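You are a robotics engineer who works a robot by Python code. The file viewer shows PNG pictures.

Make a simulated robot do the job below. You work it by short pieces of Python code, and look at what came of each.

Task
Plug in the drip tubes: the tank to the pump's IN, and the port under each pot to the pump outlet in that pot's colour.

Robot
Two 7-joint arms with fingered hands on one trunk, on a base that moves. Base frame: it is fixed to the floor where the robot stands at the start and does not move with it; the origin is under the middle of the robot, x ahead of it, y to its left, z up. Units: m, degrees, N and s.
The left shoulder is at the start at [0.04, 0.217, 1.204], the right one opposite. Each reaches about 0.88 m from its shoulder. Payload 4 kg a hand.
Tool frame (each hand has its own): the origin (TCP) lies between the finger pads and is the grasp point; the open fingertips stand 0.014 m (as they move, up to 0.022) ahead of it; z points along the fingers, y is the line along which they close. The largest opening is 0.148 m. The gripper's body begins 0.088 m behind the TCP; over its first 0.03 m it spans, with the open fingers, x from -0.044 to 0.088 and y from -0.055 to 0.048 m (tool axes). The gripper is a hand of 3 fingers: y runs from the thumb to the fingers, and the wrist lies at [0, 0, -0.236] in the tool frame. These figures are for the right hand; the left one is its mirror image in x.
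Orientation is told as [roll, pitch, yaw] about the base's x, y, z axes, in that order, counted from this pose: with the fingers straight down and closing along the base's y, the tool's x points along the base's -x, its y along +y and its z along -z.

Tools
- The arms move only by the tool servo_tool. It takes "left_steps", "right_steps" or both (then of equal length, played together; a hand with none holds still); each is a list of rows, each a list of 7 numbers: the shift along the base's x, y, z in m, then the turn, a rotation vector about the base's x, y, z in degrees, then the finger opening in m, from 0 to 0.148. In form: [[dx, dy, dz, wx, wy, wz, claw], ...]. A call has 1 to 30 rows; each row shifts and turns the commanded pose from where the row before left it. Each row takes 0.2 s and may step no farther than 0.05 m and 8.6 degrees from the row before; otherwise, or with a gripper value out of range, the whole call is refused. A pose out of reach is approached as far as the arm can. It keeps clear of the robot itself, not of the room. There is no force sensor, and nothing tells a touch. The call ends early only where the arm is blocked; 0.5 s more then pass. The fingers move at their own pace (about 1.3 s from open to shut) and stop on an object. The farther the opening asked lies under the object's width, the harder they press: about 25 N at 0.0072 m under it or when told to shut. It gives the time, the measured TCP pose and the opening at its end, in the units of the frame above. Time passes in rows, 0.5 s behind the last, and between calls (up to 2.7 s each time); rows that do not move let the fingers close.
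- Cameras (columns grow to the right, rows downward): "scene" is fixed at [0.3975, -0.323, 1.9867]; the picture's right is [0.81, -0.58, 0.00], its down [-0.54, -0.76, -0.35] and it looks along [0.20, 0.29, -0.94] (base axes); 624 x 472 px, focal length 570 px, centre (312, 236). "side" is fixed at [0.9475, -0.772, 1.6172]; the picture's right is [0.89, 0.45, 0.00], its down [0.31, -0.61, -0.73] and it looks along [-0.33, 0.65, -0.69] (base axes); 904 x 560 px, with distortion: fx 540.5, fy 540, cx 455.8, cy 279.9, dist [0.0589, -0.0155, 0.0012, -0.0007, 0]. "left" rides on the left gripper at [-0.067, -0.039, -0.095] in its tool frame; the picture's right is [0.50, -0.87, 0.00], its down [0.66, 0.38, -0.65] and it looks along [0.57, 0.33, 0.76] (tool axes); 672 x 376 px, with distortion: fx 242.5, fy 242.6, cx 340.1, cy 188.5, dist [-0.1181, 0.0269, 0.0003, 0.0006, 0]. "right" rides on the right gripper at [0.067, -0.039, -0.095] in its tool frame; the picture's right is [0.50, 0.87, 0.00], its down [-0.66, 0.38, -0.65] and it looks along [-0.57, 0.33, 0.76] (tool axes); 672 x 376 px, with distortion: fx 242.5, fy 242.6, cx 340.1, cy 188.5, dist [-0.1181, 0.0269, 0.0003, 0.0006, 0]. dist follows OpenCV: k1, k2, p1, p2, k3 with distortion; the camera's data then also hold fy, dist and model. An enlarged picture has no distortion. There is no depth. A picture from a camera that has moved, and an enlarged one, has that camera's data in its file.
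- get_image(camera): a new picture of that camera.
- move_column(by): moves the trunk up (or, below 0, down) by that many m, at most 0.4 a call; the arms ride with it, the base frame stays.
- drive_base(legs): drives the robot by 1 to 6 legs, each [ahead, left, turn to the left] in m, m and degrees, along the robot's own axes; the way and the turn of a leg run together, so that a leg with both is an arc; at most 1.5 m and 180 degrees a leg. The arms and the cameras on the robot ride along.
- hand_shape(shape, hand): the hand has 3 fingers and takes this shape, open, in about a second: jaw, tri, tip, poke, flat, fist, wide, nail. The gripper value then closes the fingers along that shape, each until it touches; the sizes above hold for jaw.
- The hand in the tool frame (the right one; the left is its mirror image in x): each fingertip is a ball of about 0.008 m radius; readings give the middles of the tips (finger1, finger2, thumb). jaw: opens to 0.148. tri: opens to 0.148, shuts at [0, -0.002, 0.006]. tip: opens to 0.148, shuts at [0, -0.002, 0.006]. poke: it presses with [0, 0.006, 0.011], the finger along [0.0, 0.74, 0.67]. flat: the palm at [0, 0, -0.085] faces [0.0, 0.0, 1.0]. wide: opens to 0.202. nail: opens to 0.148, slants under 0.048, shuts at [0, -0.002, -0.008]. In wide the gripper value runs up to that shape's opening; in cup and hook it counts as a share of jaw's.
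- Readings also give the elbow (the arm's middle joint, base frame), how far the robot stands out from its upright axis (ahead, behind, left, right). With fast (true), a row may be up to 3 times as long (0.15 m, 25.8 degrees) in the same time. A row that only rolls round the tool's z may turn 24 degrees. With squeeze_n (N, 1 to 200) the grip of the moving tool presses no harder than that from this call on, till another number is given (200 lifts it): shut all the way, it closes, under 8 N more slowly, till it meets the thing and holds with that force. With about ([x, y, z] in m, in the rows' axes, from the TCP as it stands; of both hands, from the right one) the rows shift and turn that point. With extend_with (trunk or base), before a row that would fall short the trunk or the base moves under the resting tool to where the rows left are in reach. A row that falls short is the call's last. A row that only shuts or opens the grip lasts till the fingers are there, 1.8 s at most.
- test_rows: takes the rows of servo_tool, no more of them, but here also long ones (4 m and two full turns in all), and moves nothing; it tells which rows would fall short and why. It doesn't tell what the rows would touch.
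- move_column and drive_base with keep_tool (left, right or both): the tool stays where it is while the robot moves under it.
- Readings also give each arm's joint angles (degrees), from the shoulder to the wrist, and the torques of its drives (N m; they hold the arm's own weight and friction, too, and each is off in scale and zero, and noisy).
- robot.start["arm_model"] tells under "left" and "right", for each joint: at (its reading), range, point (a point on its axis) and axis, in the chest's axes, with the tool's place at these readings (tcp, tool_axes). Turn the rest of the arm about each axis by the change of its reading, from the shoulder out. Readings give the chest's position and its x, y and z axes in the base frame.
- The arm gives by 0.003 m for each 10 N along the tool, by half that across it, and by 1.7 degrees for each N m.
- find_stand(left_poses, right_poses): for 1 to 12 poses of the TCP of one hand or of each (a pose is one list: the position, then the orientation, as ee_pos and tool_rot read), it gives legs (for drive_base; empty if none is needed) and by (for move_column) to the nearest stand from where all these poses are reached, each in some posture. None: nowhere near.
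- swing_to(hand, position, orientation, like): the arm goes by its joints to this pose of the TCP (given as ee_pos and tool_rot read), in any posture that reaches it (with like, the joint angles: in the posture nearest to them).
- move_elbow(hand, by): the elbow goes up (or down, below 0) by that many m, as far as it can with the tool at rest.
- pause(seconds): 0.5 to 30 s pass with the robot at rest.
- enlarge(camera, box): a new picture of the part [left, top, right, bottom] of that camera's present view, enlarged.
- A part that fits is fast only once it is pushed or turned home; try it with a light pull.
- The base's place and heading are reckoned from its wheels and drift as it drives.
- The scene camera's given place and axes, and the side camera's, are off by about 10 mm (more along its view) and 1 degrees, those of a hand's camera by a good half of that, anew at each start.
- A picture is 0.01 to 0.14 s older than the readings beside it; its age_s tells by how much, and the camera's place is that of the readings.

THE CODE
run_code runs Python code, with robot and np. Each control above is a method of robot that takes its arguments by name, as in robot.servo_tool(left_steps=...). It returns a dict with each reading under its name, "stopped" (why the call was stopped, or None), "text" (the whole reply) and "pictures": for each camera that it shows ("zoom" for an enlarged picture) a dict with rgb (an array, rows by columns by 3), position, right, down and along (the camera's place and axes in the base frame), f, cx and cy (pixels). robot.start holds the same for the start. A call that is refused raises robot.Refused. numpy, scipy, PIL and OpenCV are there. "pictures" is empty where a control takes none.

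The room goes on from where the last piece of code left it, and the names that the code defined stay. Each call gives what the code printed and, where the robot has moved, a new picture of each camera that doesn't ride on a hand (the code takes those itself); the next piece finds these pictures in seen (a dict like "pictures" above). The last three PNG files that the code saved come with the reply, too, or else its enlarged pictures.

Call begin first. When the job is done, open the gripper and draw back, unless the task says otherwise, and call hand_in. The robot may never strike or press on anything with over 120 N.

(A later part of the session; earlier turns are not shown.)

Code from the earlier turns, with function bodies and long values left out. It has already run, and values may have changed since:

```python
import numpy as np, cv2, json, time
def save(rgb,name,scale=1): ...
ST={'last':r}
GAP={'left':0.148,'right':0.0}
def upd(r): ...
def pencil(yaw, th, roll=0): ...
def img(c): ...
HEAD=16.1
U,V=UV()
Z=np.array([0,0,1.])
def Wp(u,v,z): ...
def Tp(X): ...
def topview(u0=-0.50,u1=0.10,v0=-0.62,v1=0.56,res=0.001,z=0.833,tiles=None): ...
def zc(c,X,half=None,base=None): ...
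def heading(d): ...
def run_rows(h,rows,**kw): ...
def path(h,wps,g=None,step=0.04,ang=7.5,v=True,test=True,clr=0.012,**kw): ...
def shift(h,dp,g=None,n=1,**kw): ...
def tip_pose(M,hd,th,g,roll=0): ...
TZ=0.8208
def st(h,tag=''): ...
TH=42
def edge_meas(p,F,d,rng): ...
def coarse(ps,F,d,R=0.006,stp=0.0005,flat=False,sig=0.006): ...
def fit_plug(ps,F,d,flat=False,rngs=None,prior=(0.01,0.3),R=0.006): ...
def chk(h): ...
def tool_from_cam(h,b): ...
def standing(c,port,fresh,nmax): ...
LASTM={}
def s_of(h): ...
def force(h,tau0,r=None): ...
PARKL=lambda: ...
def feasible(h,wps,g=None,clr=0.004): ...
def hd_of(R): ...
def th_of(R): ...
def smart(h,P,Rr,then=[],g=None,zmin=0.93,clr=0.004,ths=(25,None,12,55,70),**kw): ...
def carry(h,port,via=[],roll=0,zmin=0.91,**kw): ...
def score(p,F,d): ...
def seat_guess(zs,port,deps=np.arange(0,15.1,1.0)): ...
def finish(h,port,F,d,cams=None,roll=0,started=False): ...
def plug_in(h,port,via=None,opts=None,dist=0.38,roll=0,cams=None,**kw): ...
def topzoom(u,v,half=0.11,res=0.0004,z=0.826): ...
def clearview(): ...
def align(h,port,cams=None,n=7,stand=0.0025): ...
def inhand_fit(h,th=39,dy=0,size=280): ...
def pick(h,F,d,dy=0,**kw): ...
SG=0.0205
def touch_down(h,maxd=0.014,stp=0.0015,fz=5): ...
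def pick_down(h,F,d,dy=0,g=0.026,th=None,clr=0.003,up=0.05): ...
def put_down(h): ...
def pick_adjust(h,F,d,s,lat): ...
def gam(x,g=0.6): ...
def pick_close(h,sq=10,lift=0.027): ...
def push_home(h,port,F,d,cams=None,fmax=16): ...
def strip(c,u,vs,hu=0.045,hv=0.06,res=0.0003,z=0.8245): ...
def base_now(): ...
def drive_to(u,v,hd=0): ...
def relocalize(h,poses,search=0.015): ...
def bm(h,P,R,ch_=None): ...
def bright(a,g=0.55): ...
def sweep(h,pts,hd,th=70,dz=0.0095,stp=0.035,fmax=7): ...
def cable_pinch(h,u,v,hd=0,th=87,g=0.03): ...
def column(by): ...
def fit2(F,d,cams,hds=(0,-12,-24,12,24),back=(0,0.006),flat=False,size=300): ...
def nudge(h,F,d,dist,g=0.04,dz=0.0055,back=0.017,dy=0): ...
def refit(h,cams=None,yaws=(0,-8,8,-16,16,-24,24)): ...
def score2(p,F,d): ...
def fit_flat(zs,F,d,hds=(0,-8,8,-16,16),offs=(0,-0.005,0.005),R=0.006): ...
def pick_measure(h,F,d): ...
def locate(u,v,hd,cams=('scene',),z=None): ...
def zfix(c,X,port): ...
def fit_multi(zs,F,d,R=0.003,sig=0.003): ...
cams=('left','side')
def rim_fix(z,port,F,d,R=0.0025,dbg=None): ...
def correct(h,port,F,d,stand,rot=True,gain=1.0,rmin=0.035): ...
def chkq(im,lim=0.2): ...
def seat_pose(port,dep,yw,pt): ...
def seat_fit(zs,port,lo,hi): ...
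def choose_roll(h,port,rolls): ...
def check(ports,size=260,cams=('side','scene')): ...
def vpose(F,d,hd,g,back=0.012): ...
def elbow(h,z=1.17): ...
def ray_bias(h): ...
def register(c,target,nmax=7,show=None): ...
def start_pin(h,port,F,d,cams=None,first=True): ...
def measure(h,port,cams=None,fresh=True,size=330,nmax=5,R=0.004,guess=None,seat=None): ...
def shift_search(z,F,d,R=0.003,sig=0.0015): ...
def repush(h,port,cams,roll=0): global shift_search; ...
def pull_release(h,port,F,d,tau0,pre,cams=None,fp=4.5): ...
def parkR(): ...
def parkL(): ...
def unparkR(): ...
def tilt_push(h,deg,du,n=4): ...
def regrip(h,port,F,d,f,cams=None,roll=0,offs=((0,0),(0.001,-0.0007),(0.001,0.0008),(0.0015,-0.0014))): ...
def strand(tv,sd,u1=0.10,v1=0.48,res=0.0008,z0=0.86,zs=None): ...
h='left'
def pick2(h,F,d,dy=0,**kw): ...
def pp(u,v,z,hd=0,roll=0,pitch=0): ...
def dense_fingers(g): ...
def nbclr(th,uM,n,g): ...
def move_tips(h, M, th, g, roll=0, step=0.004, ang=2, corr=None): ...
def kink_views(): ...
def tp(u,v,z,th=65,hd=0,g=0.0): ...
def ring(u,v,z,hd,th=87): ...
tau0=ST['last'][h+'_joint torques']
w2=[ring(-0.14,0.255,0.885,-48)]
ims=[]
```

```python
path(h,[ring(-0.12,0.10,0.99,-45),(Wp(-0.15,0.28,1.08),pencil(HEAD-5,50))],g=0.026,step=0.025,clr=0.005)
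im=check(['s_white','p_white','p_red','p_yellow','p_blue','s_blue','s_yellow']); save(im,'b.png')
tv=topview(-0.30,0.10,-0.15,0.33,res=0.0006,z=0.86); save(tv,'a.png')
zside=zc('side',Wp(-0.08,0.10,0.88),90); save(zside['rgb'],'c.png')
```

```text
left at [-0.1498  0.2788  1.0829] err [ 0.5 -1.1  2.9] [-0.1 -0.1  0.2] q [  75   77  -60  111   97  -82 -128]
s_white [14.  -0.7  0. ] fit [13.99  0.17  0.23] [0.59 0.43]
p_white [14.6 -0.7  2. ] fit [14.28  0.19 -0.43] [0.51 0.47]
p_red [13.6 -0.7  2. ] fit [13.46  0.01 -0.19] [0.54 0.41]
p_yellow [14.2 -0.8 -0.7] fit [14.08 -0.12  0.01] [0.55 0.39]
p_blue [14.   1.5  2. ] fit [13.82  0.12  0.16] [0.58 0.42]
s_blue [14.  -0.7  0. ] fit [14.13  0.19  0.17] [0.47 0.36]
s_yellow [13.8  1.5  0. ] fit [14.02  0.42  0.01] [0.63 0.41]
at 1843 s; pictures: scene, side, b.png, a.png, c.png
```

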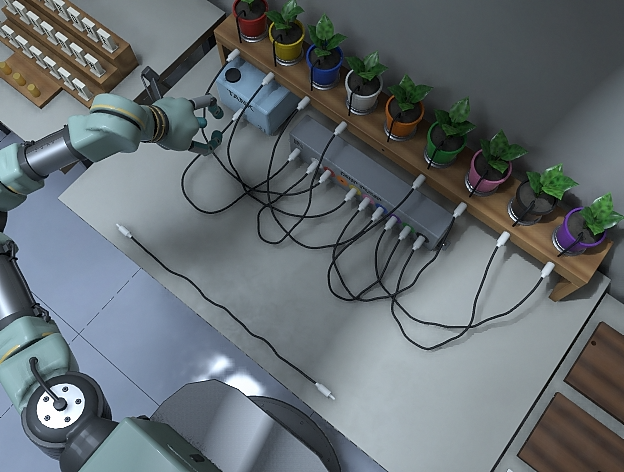

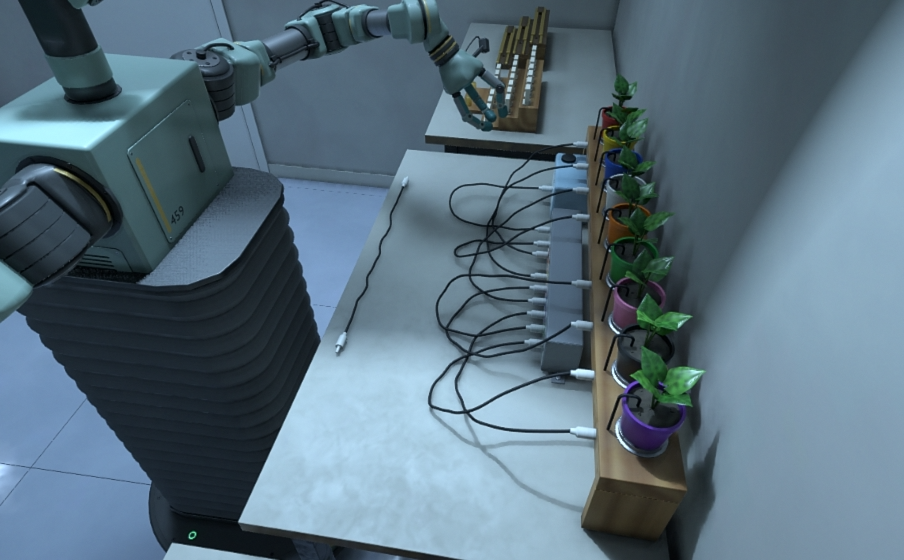

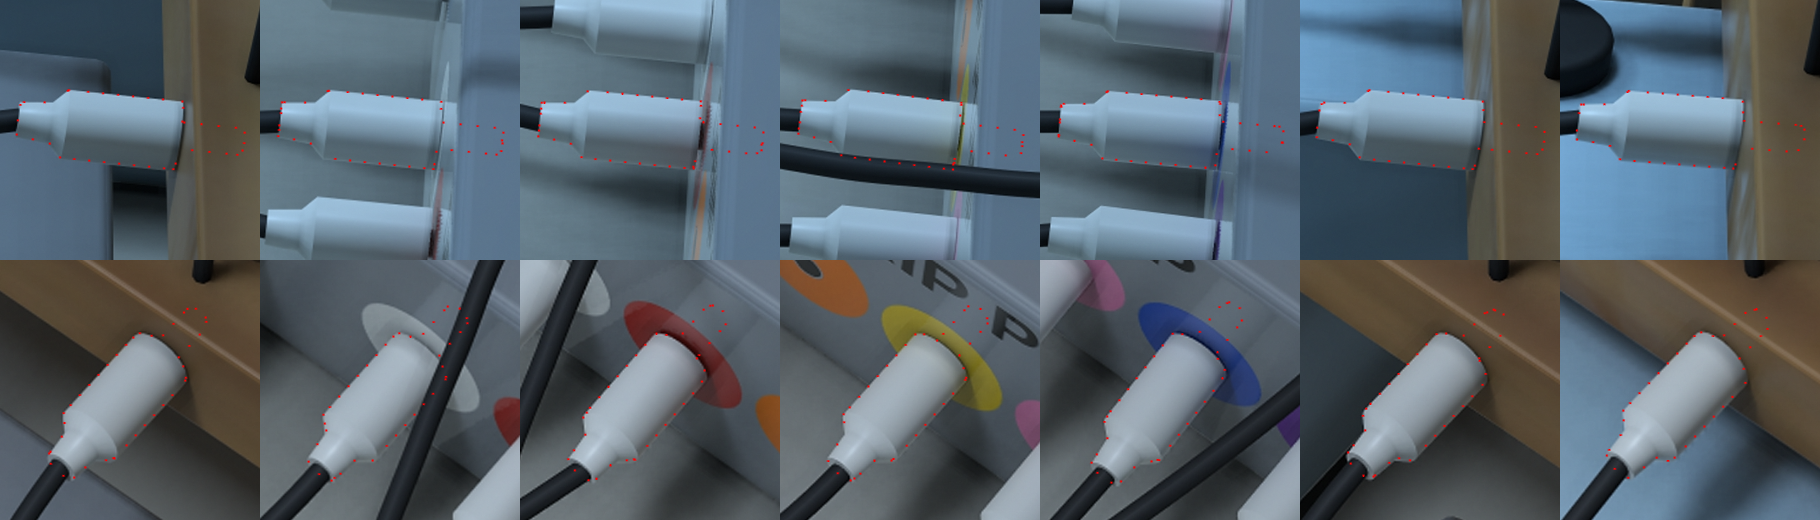

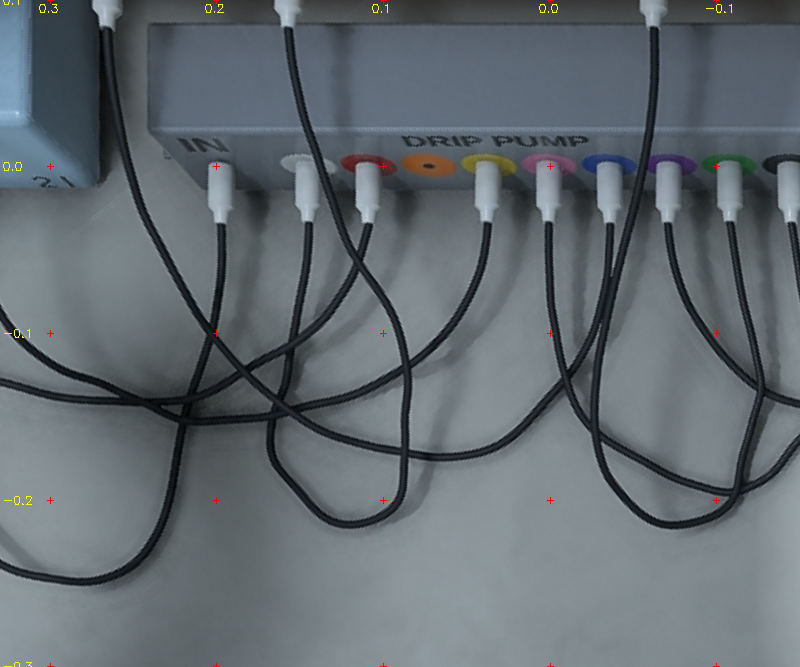

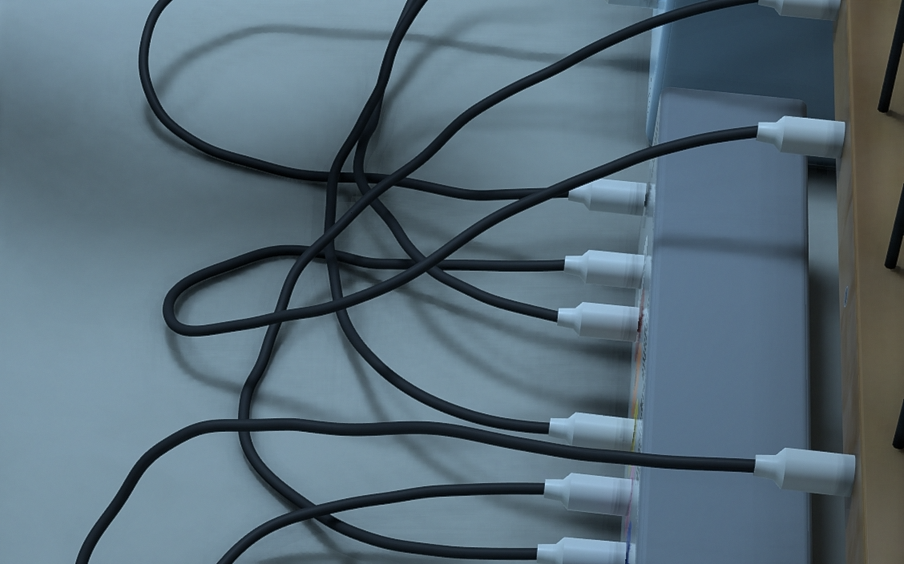

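```python
SW=strand([(290,30),(300,90),(320,160),(340,230),(365,270),(393,310),(406,360),(404,420),(403,480),(390,514),(355,525),(320,510),(275,460)],[(757,132),(680,145),(620,165),(550,192),(480,225),(430,262),(380,288),(330,307),(260,321),(190,331),(168,312),(190,280),(250,255),(300,249)],u1=0.10,v1=0.33,res=0.0006)
print(SW.round(3))
F,d,im=locate(-0.378,-0.186,-90,cams=('scene',)); save(im,'a.png')
P,Rr=tip_pose(np.r_[(F-SG*d)[:2],TZ+0.008],heading(d),TH,0.026); print(bm(h,P,Rr))
w=[(Wp(-0.19,0.12,1.06),pencil(HEAD-25,42)),(Wp(-0.25,-0.08,1.02),pencil(HEAD-60,42))]
print(feasible(h,w,0.026,0.005), feasible(h,w+[(P+0.05*Z,Rr),(P+0.006*Z,Rr)],0.026,0.002))
```

```text
[[ 0.036  0.125  0.955]
 [ 0.006  0.122  0.947]
 [-0.027  0.115  0.933]
 [-0.059  0.11   0.914]
 [-0.078  0.098  0.905]
 [-0.098  0.085  0.895]
 [-0.122  0.081  0.88 ]
 [-0.152  0.087  0.861]
 [-0.184  0.092  0.846]
 [-0.205  0.1    0.844]
 [-0.207  0.128  0.824]
 [-0.198  0.148  0.827]
 [-0.166  0.178  0.822]]
plug [-0.3773 -0.1861  0.828 ] hd -91.2 [0.55] sc 0.90
(16, [82, 33, -128, 128, 26, -21, -131])
(True, 'every row is in reach') (True, 'every row is in reach')
at 1843 s; pictures: scene, side, a.png
```

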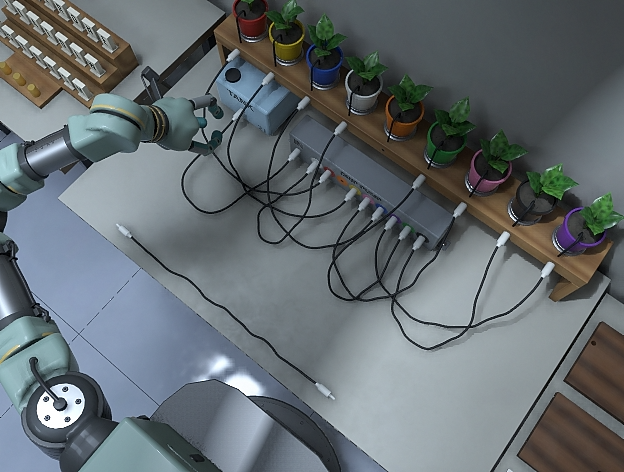

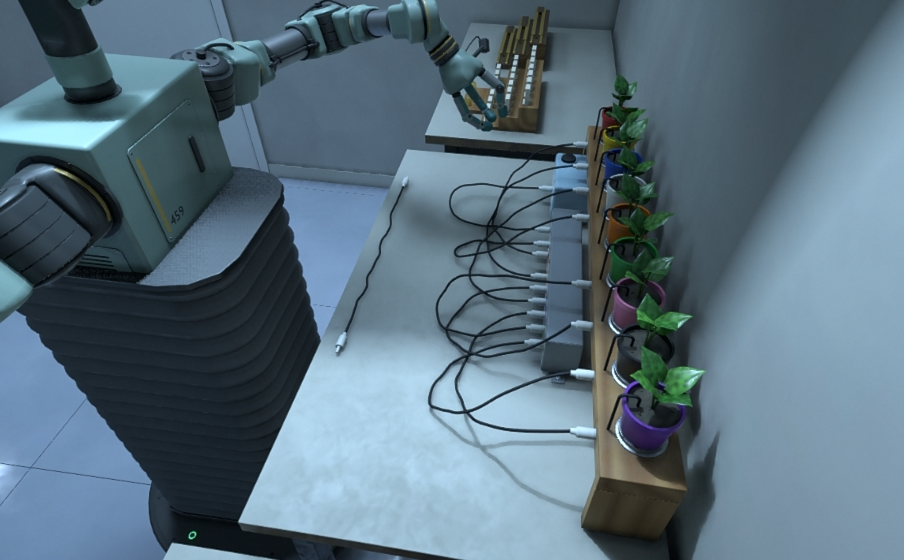

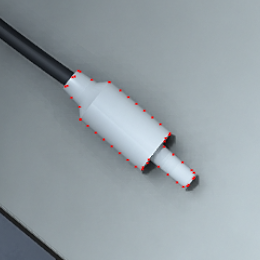

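```python
FR,dR=F,d
F,d,im=locate(-0.383,0.394,90,cams=('scene',)); save(im,'a.png')
P,Rr=tip_pose(np.r_[(F-0.018*d)[:2],TZ+0.008+0.0068],heading(d)-10,TH,0.04); print(bm(h,P,Rr))
w=[(Wp(-0.17,0.38,1.03),pencil(HEAD+45,42)),(Wp(-0.25,0.38,0.97),pencil(HEAD+80,42))]
ok,m=feasible(h,w+[(P+0.06*Z,Rr),(P,Rr),(P+0.08*U,Rr)],0.04,0.002); print(ok,m)
if ok:
    path(h,w,g=0.04,clr=0.005)
    F=nudge(h,F,d,-0.07,dz=0.0068,back=0.018,dy=-10)
```

```text
plug [-0.382  0.394  0.828] hd 87.8 [0.52] sc 0.72
(14, [58, 77, -100, 130, 72, -129, 9])
True every row is in reach
left at [-0.2477  0.3789  0.9738] err [ 2.5 -0.4  3.8] [ 0.1 -0.1 -0. ] q [  71   68  -79  115  102 -150    1]
left at [-0.3798  0.381   0.9135] err [1.7 0.7 3.5] [0.3 0.1 0.3] q [  85   81 -117  137   85 -136   10]
 gap 0.0393 [[-23.8, 13.3, 6.3], [23.7, 14.0, 5.5], [0.3, -28.0, 6.0]] z [0.8402 0.8402 0.8712] err [1.7 0.1 4.3]
at 1854 s; pictures: scene, side, a.png
```

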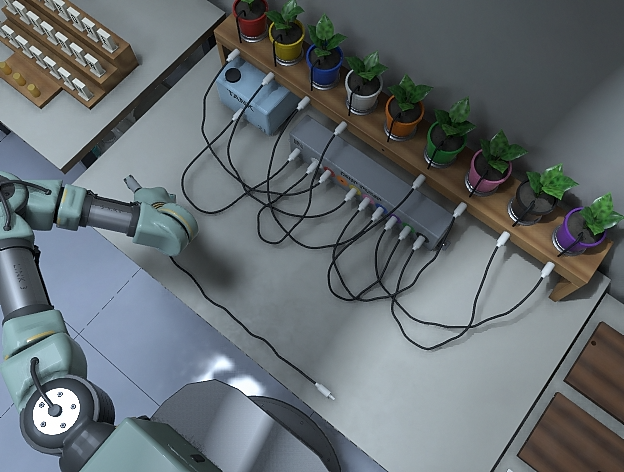

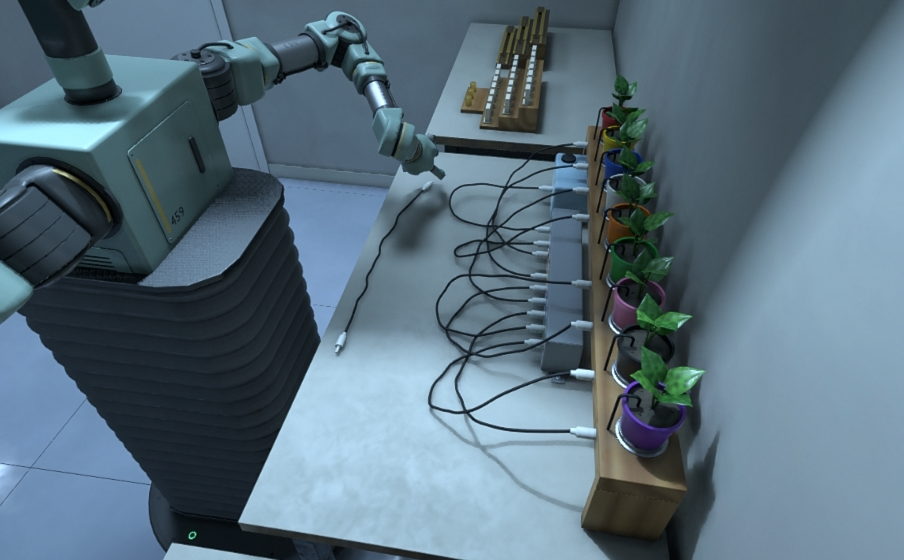

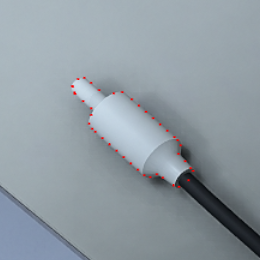

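```python
w=[(Wp(-0.22,0.37,1.0),pencil(HEAD+60,42)),(Wp(-0.15,0.30,1.06),pencil(HEAD+15,42)),(Wp(-0.19,0.12,1.06),pencil(HEAD-25,42)),(Wp(-0.25,-0.08,1.02),pencil(HEAD-60,42))]
print(feasible(h,w,0.026,0.005))
path(h,w[:3],g=0.026,clr=0.005); elbow(h,1.2); path(h,w[3:],g=0.026,clr=0.005); elbow(h,1.2)
F,d,im=locate(-0.377,-0.186,-91,cams=('scene',))
ok=pick2(h,F,d); print(ok)
```

```text
(True, 'every row is in reach')
left at [-0.1885  0.1195  1.0616] err [ 1.6 -0.1  1.6] [0.2 0.1 0.4] q [  96   75  -94  132   78  -60 -122]
left at [-0.2511 -0.0823  1.0234] err [-0.4 -2.5  3.4] [0.1 0.  0.1] q [  91   54  -97  136   74  -49 -134]
plug [-0.3779 -0.1861  0.828 ] hd -91.2 [0.55] sc 0.90
left at [-0.3764 -0.1671  0.8497] err [ 1.7 -0.1  3.1] [-0.1 -0.2  0.1] q [  78   37 -121  130   42  -26 -148]
touch [(0.8351, 1.9), (0.8356, 1.4), (0.8317, 1.7), (0.8294, 1.1), (0.8289, -0.2), (0.829, -2.3), (0.8289, -3.2), (0.8278, -6.7)]
s 18.8 lat 3.9 dyaw -0.4 q [0.31] sc 0.42 tipz [0.8277 0.8279]
s 19.1 lat 0.6 dyaw -0.6 q [0.47] sc 0.56 tipz [0.8283 0.8285]
0.02 gap 0.0198 [[-13.2, 3.9, 4.3], [12.9, 4.2, 3.8], [-0.4, -12.3, 2.8]] z [0.8287 0.8287 0.8417] err [-0.8 -0.4  3.4]
0.013 gap 0.02 [[-13.2, 3.9, 4.3], [13.5, 4.3, 2.2], [-0.4, -12.3, 2.8]] z [0.8284 0.8293 0.8414] err [-1.  -0.6  4.1]
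up gap 0.019 [[-12.8, 5.5, 4.3], [12.1, 5.3, 3.5], [0.0, -10.9, 2.5]] z [0.853  0.8536 0.8664] err [-0.3 -1.1  2.9]
inhand [-1.4 -6.8 14.7] yaw -0.6 th 40.8 [0.45] s [15.8 16.5  6.5]
True
at 1874 s; pictures: scene, side, c.png
```

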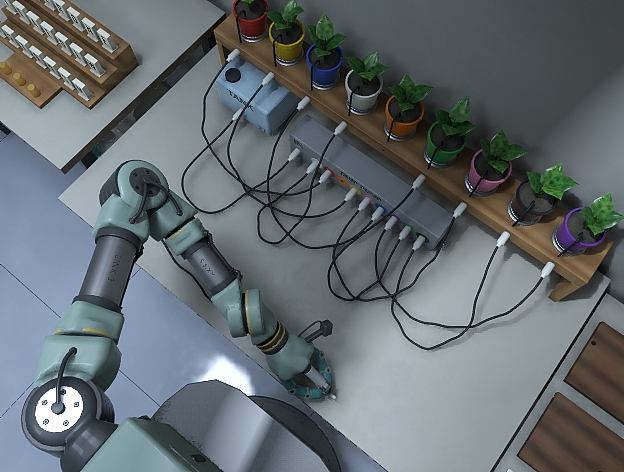

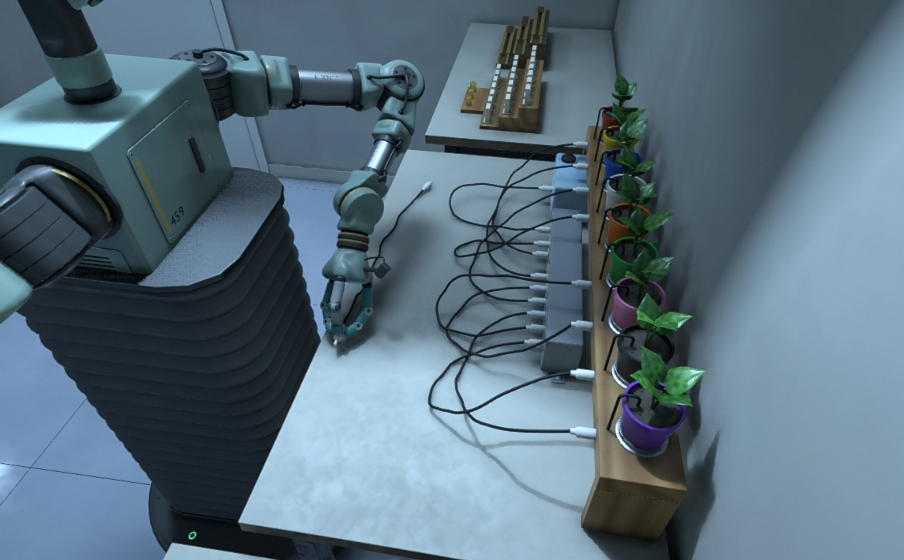

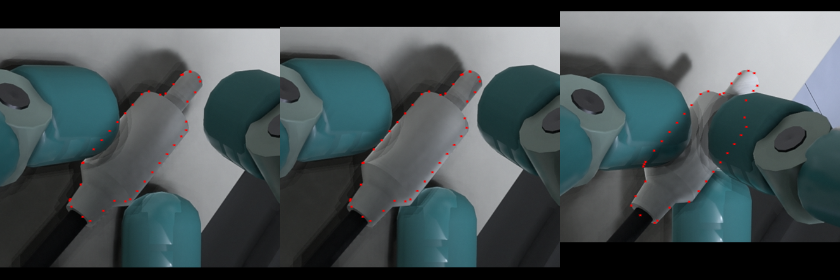

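```python
def pick3(h,F,d,s0=0.0222,dy=0,**kw):
    global SG
    old=SG; SG=s0
    try: F,d,s,lat,im=pick_down(h,F,d,dy,**kw)
    finally: SG=old
    ims=[im]
    for it in range(3):
        if abs(s-s0)<0.0011 and abs(lat)<0.0015: break
        dp=0.85*((s-s0)*d+lat*np.cross(Z,d)); g=GAP[h]
        run_rows(h,[[0,0,0.010,0,0,0,g],[0,0,0,0,0,0,g],list(map(float,np.r_[dp,0,0,0,g])),[0,0,0,0,0,0,g],[0,0,-0.005,0,0,0,g],[0,0,-0.005,0,0,0,g]])
        F,d,s,lat,im=pick_measure(h,F,d); ims.append(im)
    pick_close(h); im,q=inhand_fit(h,(kw.get('th') or TH)-3,-dy); ims.append(im); save(np.hstack(ims),'c.png')
    t=np.array(ST['last'][h+'_fingertips'])
    return abs(t[0,0]-t[1,0])>0.023 and q>0.3
F,d=put_down(h)
F,d,im=locate(Tp(F)[0],Tp(F)[1],heading(d)-HEAD,cams=('left',))
print(pick3(h,F,d,up=0.02))
```

```text
plug [-0.3714 -0.1849  0.828 ] hd -87.0 [0.38] sc 0.50
left at [-0.3725 -0.1668  0.8497] err [ 1.1 -2.1  3.1] [ 0.  -0.1  0.3] q [  74   39 -117  131   40  -31 -142]
touch [(0.8353, -1.5), (0.8348, -3.5), (0.8338, -2.5), (0.8309, -3.0), (0.8302, -2.5), (0.8298, -5.0), (0.8279, -4.6), (0.8278, -9.2)]
s 21.4 lat -0.2 dyaw -2.0 q [0.51] sc 0.56 tipz [0.8278 0.8278]
0.02 gap 0.0212 [[-13.2, 4.3, 2.1], [13.5, 3.9, 2.9], [-0.3, -11.6, 2.0]] z [0.8296 0.8293 0.8415] err [0.5 0.1 3.2]
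0.013 gap 0.0178 [[-13.3, 3.8, 3.8], [11.5, 4.0, 4.0], [0.2, -10.8, 2.7]] z [0.8292 0.8288 0.8407] err [ 0.4 -0.   4.5]
up gap 0.0184 [[-12.7, 5.5, 3.9], [12.9, 4.4, 4.3], [0.0, -9.3, 2.9]] z [0.8529 0.8534 0.8646] err [1.1 0.7 2.6]
inhand [-1.8 -9.5 17.6] yaw 0.3 th 41.4 [0.43] s [20.2 19.1 11.1]
True
at 1890 s; pictures: scene, side, c.png
```

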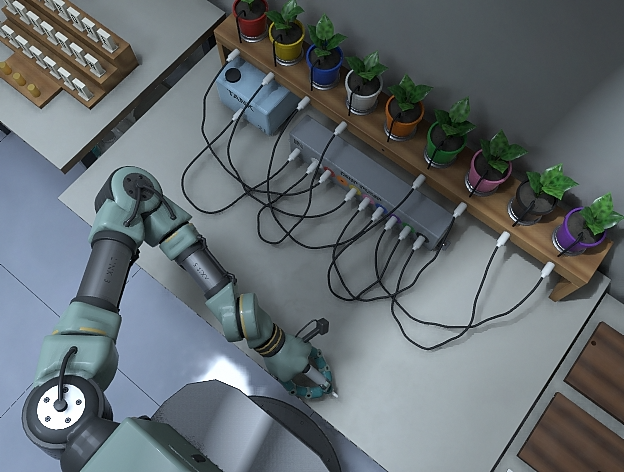

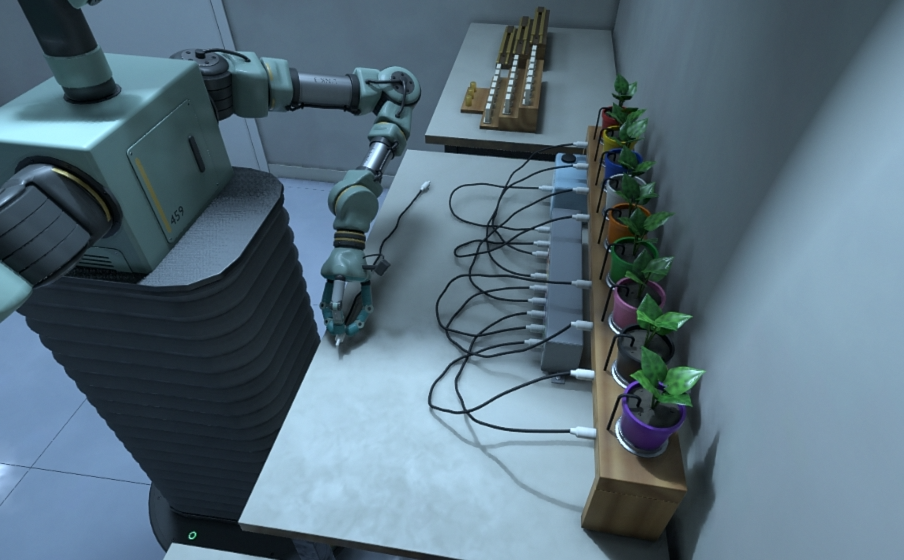

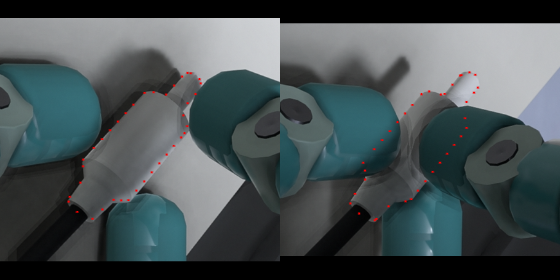

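```python
port='p_orange'; ROLL=0
w=[pp(-0.34,-0.17,0.90,-82),pp(-0.25,-0.08,0.945,-58),pp(-0.15,0.0,0.965,-25),pp(-0.07,0.025,0.95,-5)]
print(feasible(h,w+[pp(-0.045,0.028,0.89,0),pp(-0.04,0.072,0.885,0),pp(-0.021,0.072,0.861,0)],None,0.002))
path(h,w,step=0.025,ang=5,clr=0.004); st(h)
save(zc('side',Wp(-0.12,0.07,0.89),120)['rgb'],'a.png')
```

```text
(True, 'every row is in reach')
left at [-0.0903  0.0257  0.959 ] err [-1.   0.7  4.5] [0.2 0.1 0.2] q [  84   44 -100  118   54  -81  -72]
 gap 0.0193 [[-12.7, 5.5, 3.9], [12.9, 4.4, 4.3], [0.1, -10.7, 2.4]] z [0.9523 0.9528 0.9654] err [-1.   0.7  4.5]
at 1895 s; pictures: scene, side, a.png
```

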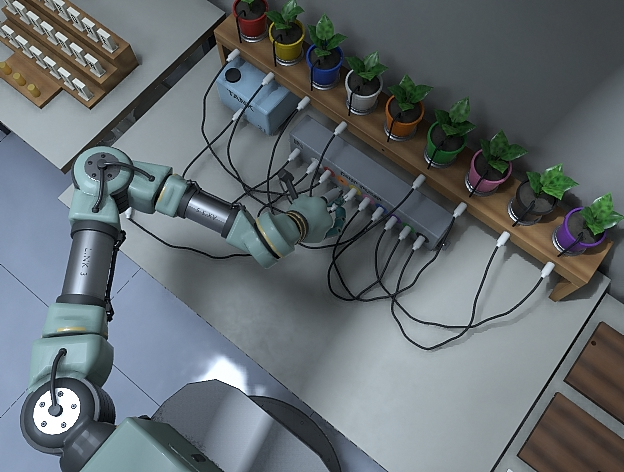

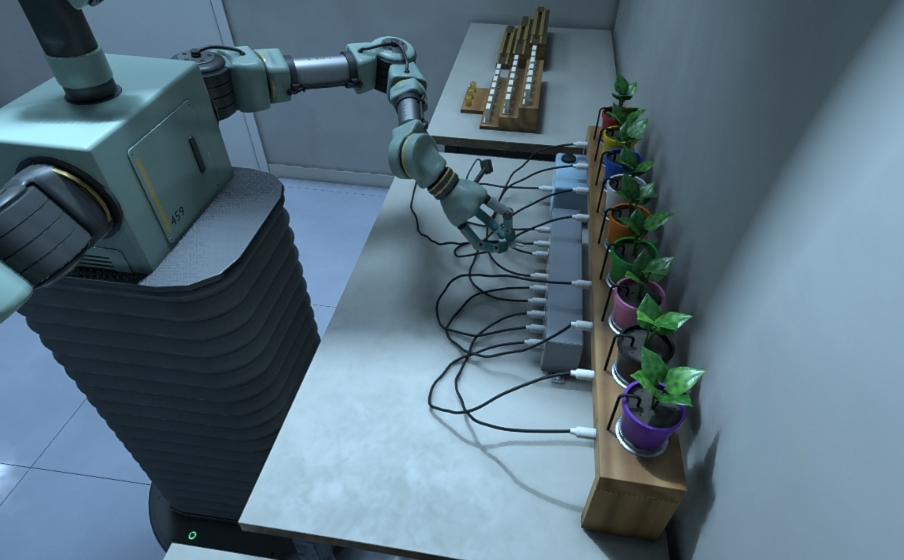

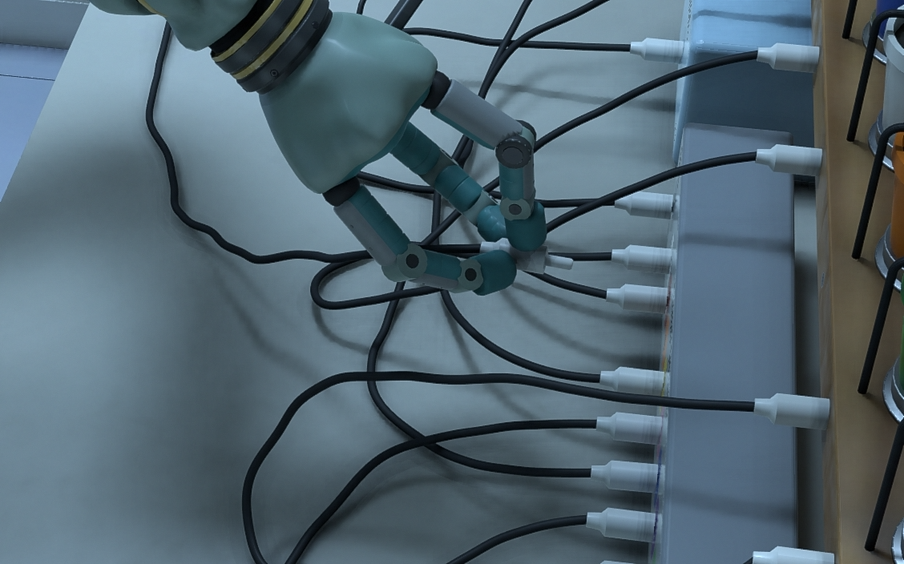

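```python
path(h,[pp(-0.05,0.028,0.915),pp(-0.042,0.030,0.889)],step=0.01,ang=3,clr=0.004); st(h)
save(zc('side',Wp(-0.08,0.07,0.88),90)['rgb'],'a.png')
path(h,[pp(-0.04,0.072,0.886)],step=0.005,ang=3,clr=0.004); st(h)
save(zc('side',Wp(-0.08,0.07,0.88),90)['rgb'],'b.png'); save(img(h)['rgb'],'c.png')
```

```text
left at [-0.0605  0.0285  0.8973] err [0.8 0.6 3.8] [ 0.1 -0.   0. ] q [  77   39 -100  108   46  -78  -69]
 gap 0.0183 [[-12.7, 5.5, 3.9], [12.9, 4.4, 4.3], [-0.2, -10.6, 1.9]] z [0.8906 0.8911 0.904 ] err [0.8 0.6 3.8]
left at [-0.059   0.0696  0.8938] err [ 0.6 -0.4  3.3] [0.2 0.  0.1] q [  77   44 -101  107   44  -72  -74]
 gap 0.0165 [[-13.1, 4.3, 4.6], [11.6, 3.7, 3.3], [-0.9, -8.7, 2.8]] z [0.8876 0.8888 0.8985] err [ 0.6 -0.4  3.3]
at 1900 s; pictures: scene, side, a.png, b.png, c.png
```

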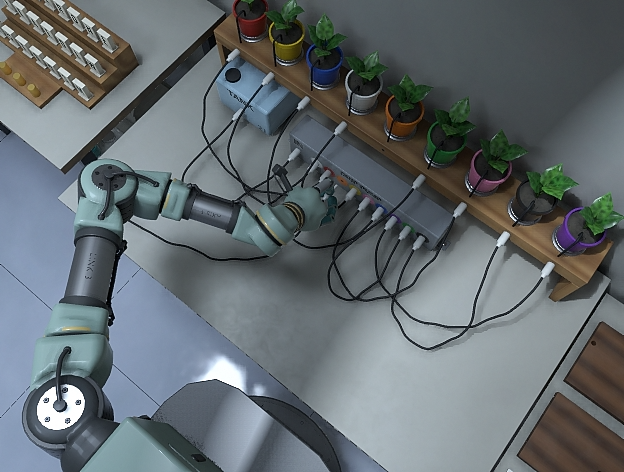

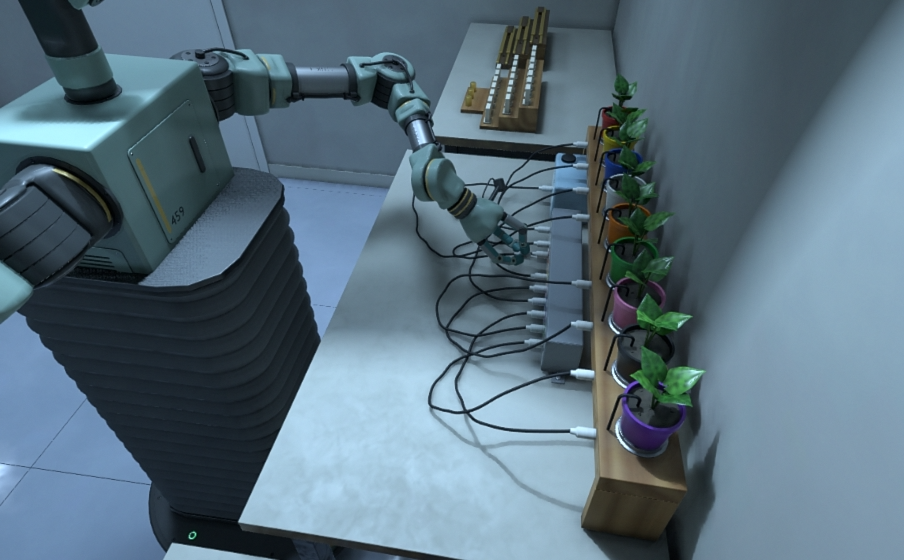

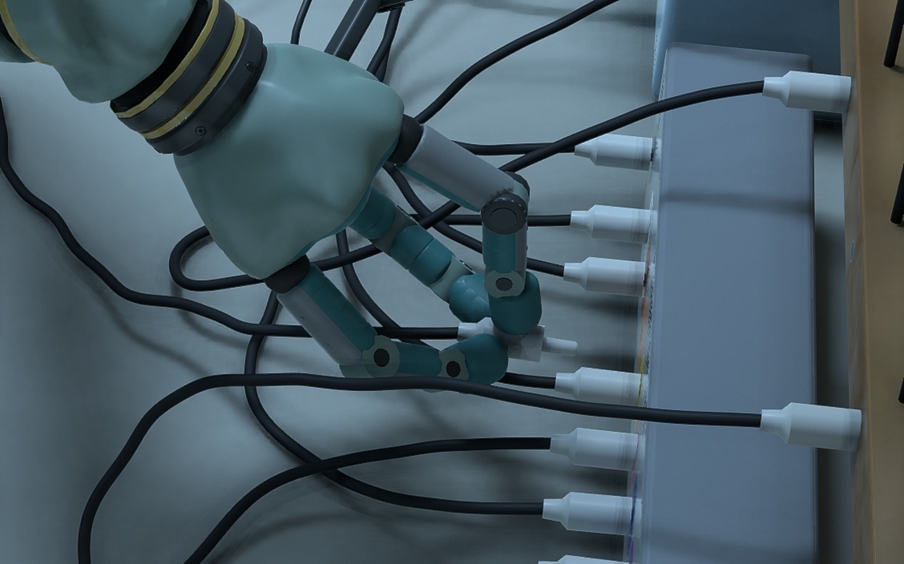

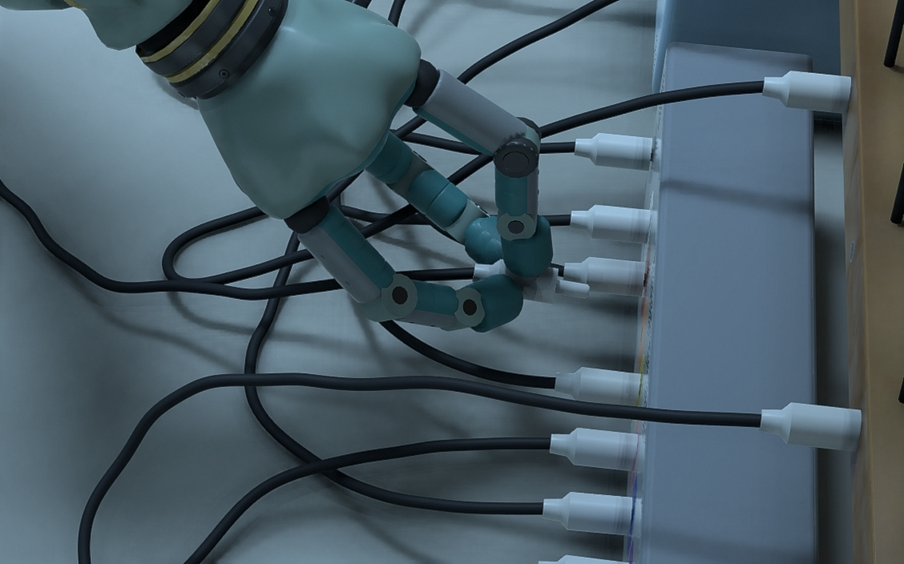

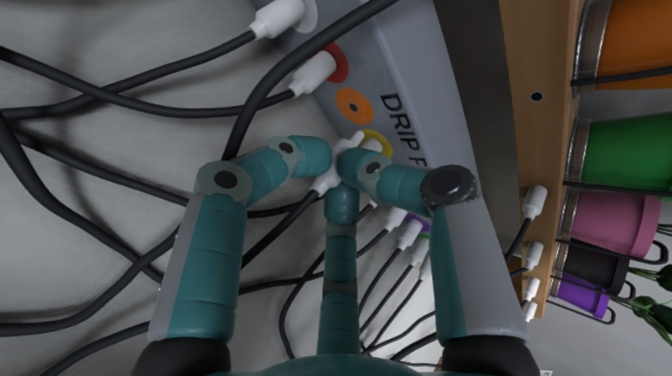

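```python
path(h,[pp(-0.032,0.073,0.872),pp(-0.024,0.073,0.861)],step=0.004,ang=1.5,clr=0.002); st(h)
F,d,im=measure(h,port,cams,size=400,R=0.005); save(im,'a.png'); print(s_of(h))
save(zc('side',Wp(-0.07,0.07,0.87),80)['rgb'],'b.png')
```

```text
left at [-0.0432  0.0697  0.868 ] err [ 0.6 -1.3  2.5] [0.2 0.  0.1] q [  75   42 -101  101   40  -67  -75]
 gap 0.0165 [[-13.1, 4.3, 4.6], [11.6, 3.7, 3.3], [-0.9, -8.7, 2.8]] z [0.8618 0.863  0.8727] err [ 0.6 -1.3  2.5]
>> tip [-9.2 -2.5 -1.9] yaw -0.2 pitch -3.0 [0.39 0.3 ] IH [-0.9 -8.2 20.4] [ 0.01 -0.62  0.78]  rim [0. 0.] 0.45 1.00
[20.2 20.7 13.5]
at 1902 s; pictures: scene, side, a.png, b.png
```

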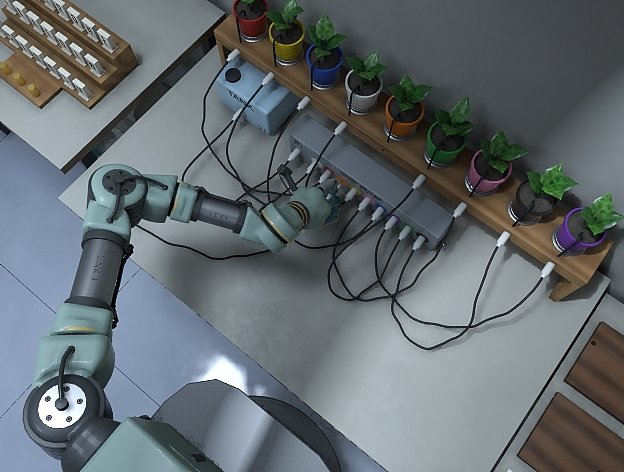

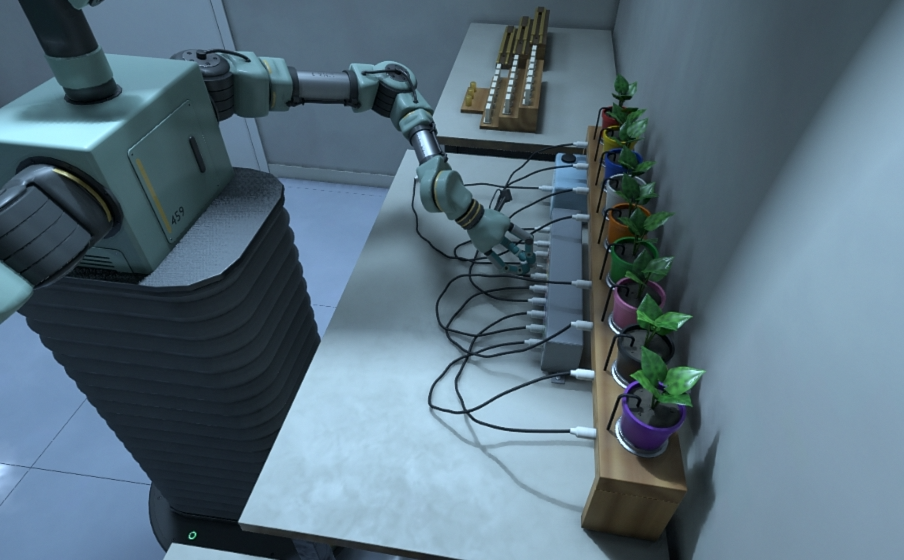

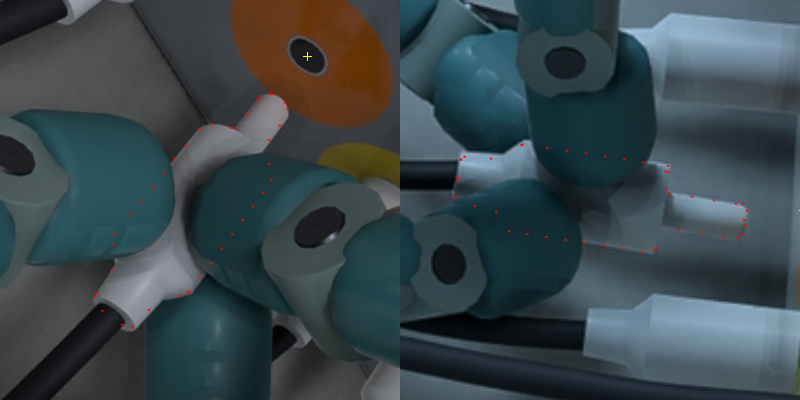

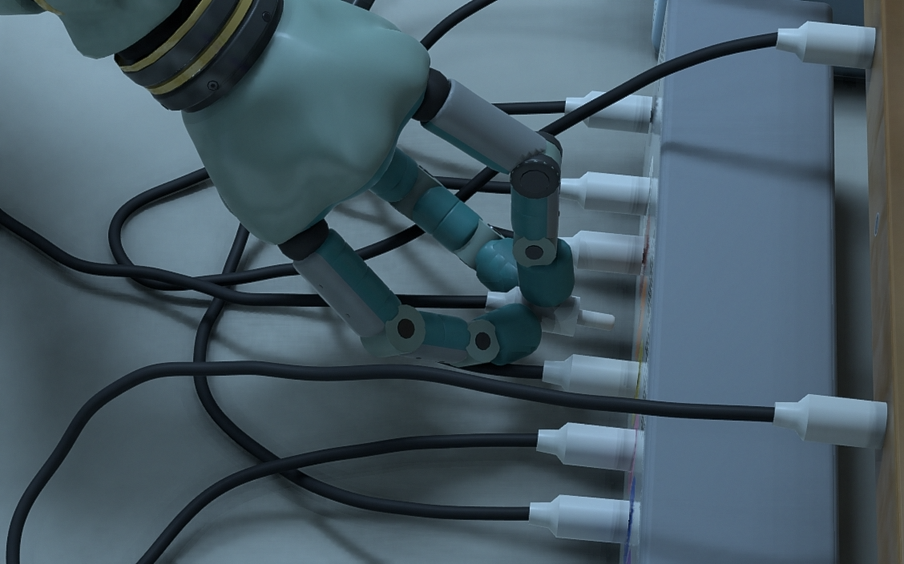

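```python
F,d,im=align(h,port,cams); st(h); ims=[im]
F,d,im,tau0,f=start_pin(h,port,F,d,cams); ims.append(im); st(h); print(s_of(h))
save(np.vstack(ims),'a.png')
```

```text
>> tip [-9.3 -2.4 -1.9] yaw -0.2 pitch -2.9 [0.39 0.32] IH [-0.9 -8.2 20.4] [ 0.01 -0.62  0.78]  rim [ 0. -0.] 0.45 1.00
>> tip [-2.4 -0.2  0. ] yaw -0.0 pitch -0.7 [0.27 0.33] IH [ 0. -8. 22.] [ 0.01 -0.62  0.78]  rim [ 0.8 -1.4] 0.42 0.72
 gap 0.0165 [[-13.1, 4.3, 4.6], [11.6, 3.7, 3.3], [-0.9, -8.7, 2.8]] z [0.8631 0.8643 0.8743] err [ 1.1 -0.6  3.4]
>> seat depth 2.5 yaw 0.0 pitch 0.0 [0.36 0.5 ] camshift [-0.3 -0.5  0.1] IH [-0.4 -8.2 20.9] [ 0.01 -0.63  0.78]
force [-0.3  0.4  0.4]
force [ 5.2 -0.1 -0.6]
>> seat depth 8.1 yaw 0.7 pitch -3.0 [0.25 0.48] camshift [ 0.8 -0.4  0.7] IH [-1.3 -7.4 19.6] [-0.   -0.59  0.81]
 gap 0.0163 [[-13.8, 4.4, 4.5], [12.6, 5.1, 4.1], [-0.4, -7.6, 1.9]] z [0.8636 0.8632 0.8745] err [-2.6 -0.5  4. ]
[19.1 19.9 14.1]
at 1905 s; pictures: scene, side, a.png
```

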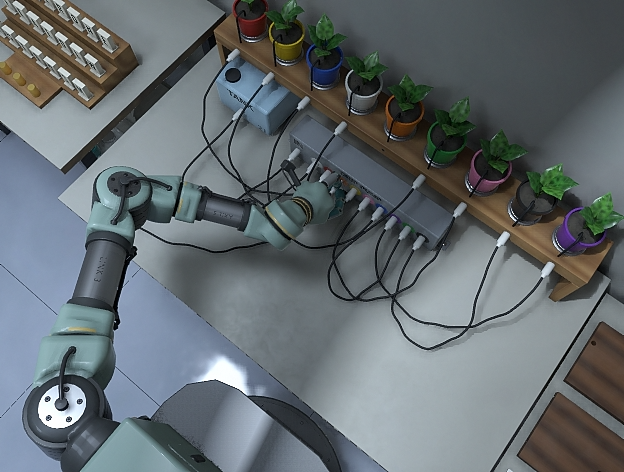

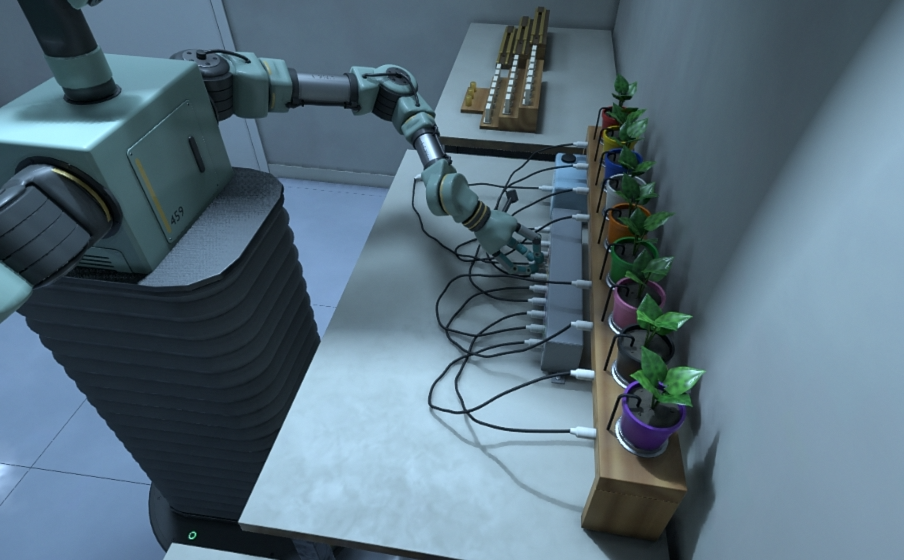

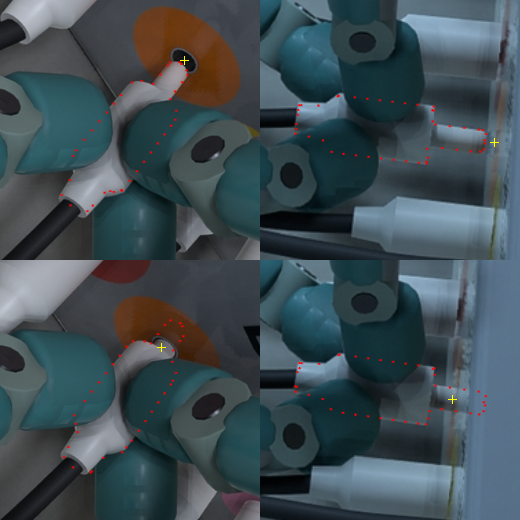

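```python
last=8.1
for i,stp in enumerate((0.005,0.004,0.002)):
    shift(h,stp*U-(0.0008*Z if i==0 else 0*Z),n=3); f=force(h,tau0); print('force',f); st(h)
    F,d,im=measure(h,port,cams,size=400,seat=(last-0.7,14.8)); last=LASTM['off'][0]; s=s_of(h); print(s)
    if f[0]>12 or (last>13.7 and f[0]>9) or s[2]<9.5: break
save(im,'b.png')
```

```text
force [10.1 -0.3 -0.5]
 gap 0.0163 [[-13.8, 4.4, 4.5], [12.6, 5.1, 4.1], [-0.4, -7.6, 1.9]] z [0.8633 0.8629 0.8742] err [-3.8 -2.   4.5]
>> seat depth 10.4 yaw -0.7 pitch 0.7 [0.28 0.44] camshift [-0.5 -0.8  0.2] IH [-0.9 -7.4 19.5] [ 0.02 -0.64  0.76]
[19.4 19.5 13.3]
force [14.1 -1.  -1.1]
 gap 0.0163 [[-12.8, 5.1, 4.2], [12.3, 6.2, 4.8], [0.3, -6.9, 1.8]] z [0.8613 0.86   0.8721] err [-5.5 -2.1  2.9]
>> seat depth 13.0 yaw 0.0 pitch 0.0 [0.26 0.38] camshift [-0.8 -0.8  0. ] IH [-0.9 -6.2 19.8] [ 0.01 -0.64  0.77]
[19.4 19.4 13.5]
at 1908 s; pictures: scene, side, b.png
```

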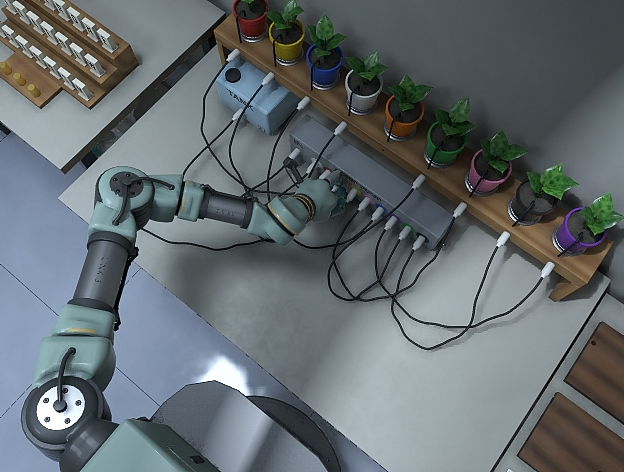

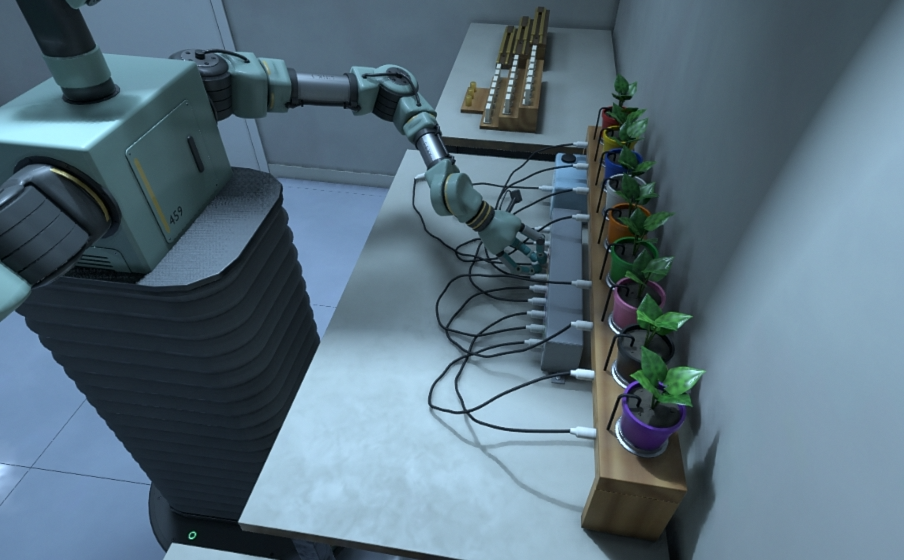

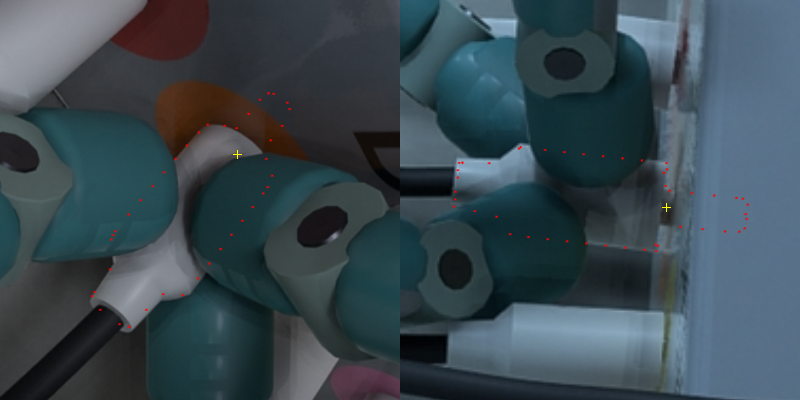

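```python
shift(h,0.002*U+0.0008*Z+0.0005*V,n=3); f=force(h,tau0); print('force',f); st(h)
F,d,im=measure(h,port,cams,size=400,seat=(12,14.8)); last=LASTM['off'][0]; print(s_of(h)); save(im,'b.png')
```

```text
force [12.8 -0.9 -1.6]
 gap 0.0162 [[-12.8, 5.1, 4.2], [12.3, 6.2, 4.8], [0.3, -6.9, 1.8]] z [0.8623 0.861  0.8731] err [-4.7 -3.6  3.1]
>> seat depth 14.5 yaw -0.7 pitch 0.0 [0.26 0.36] camshift [ 0.4 -0.3  0.4] IH [-0.5 -6.  20.1] [ 0.02 -0.64  0.77]
[19.6 19.3 13.5]
at 1909 s; pictures: scene, side, b.png
```

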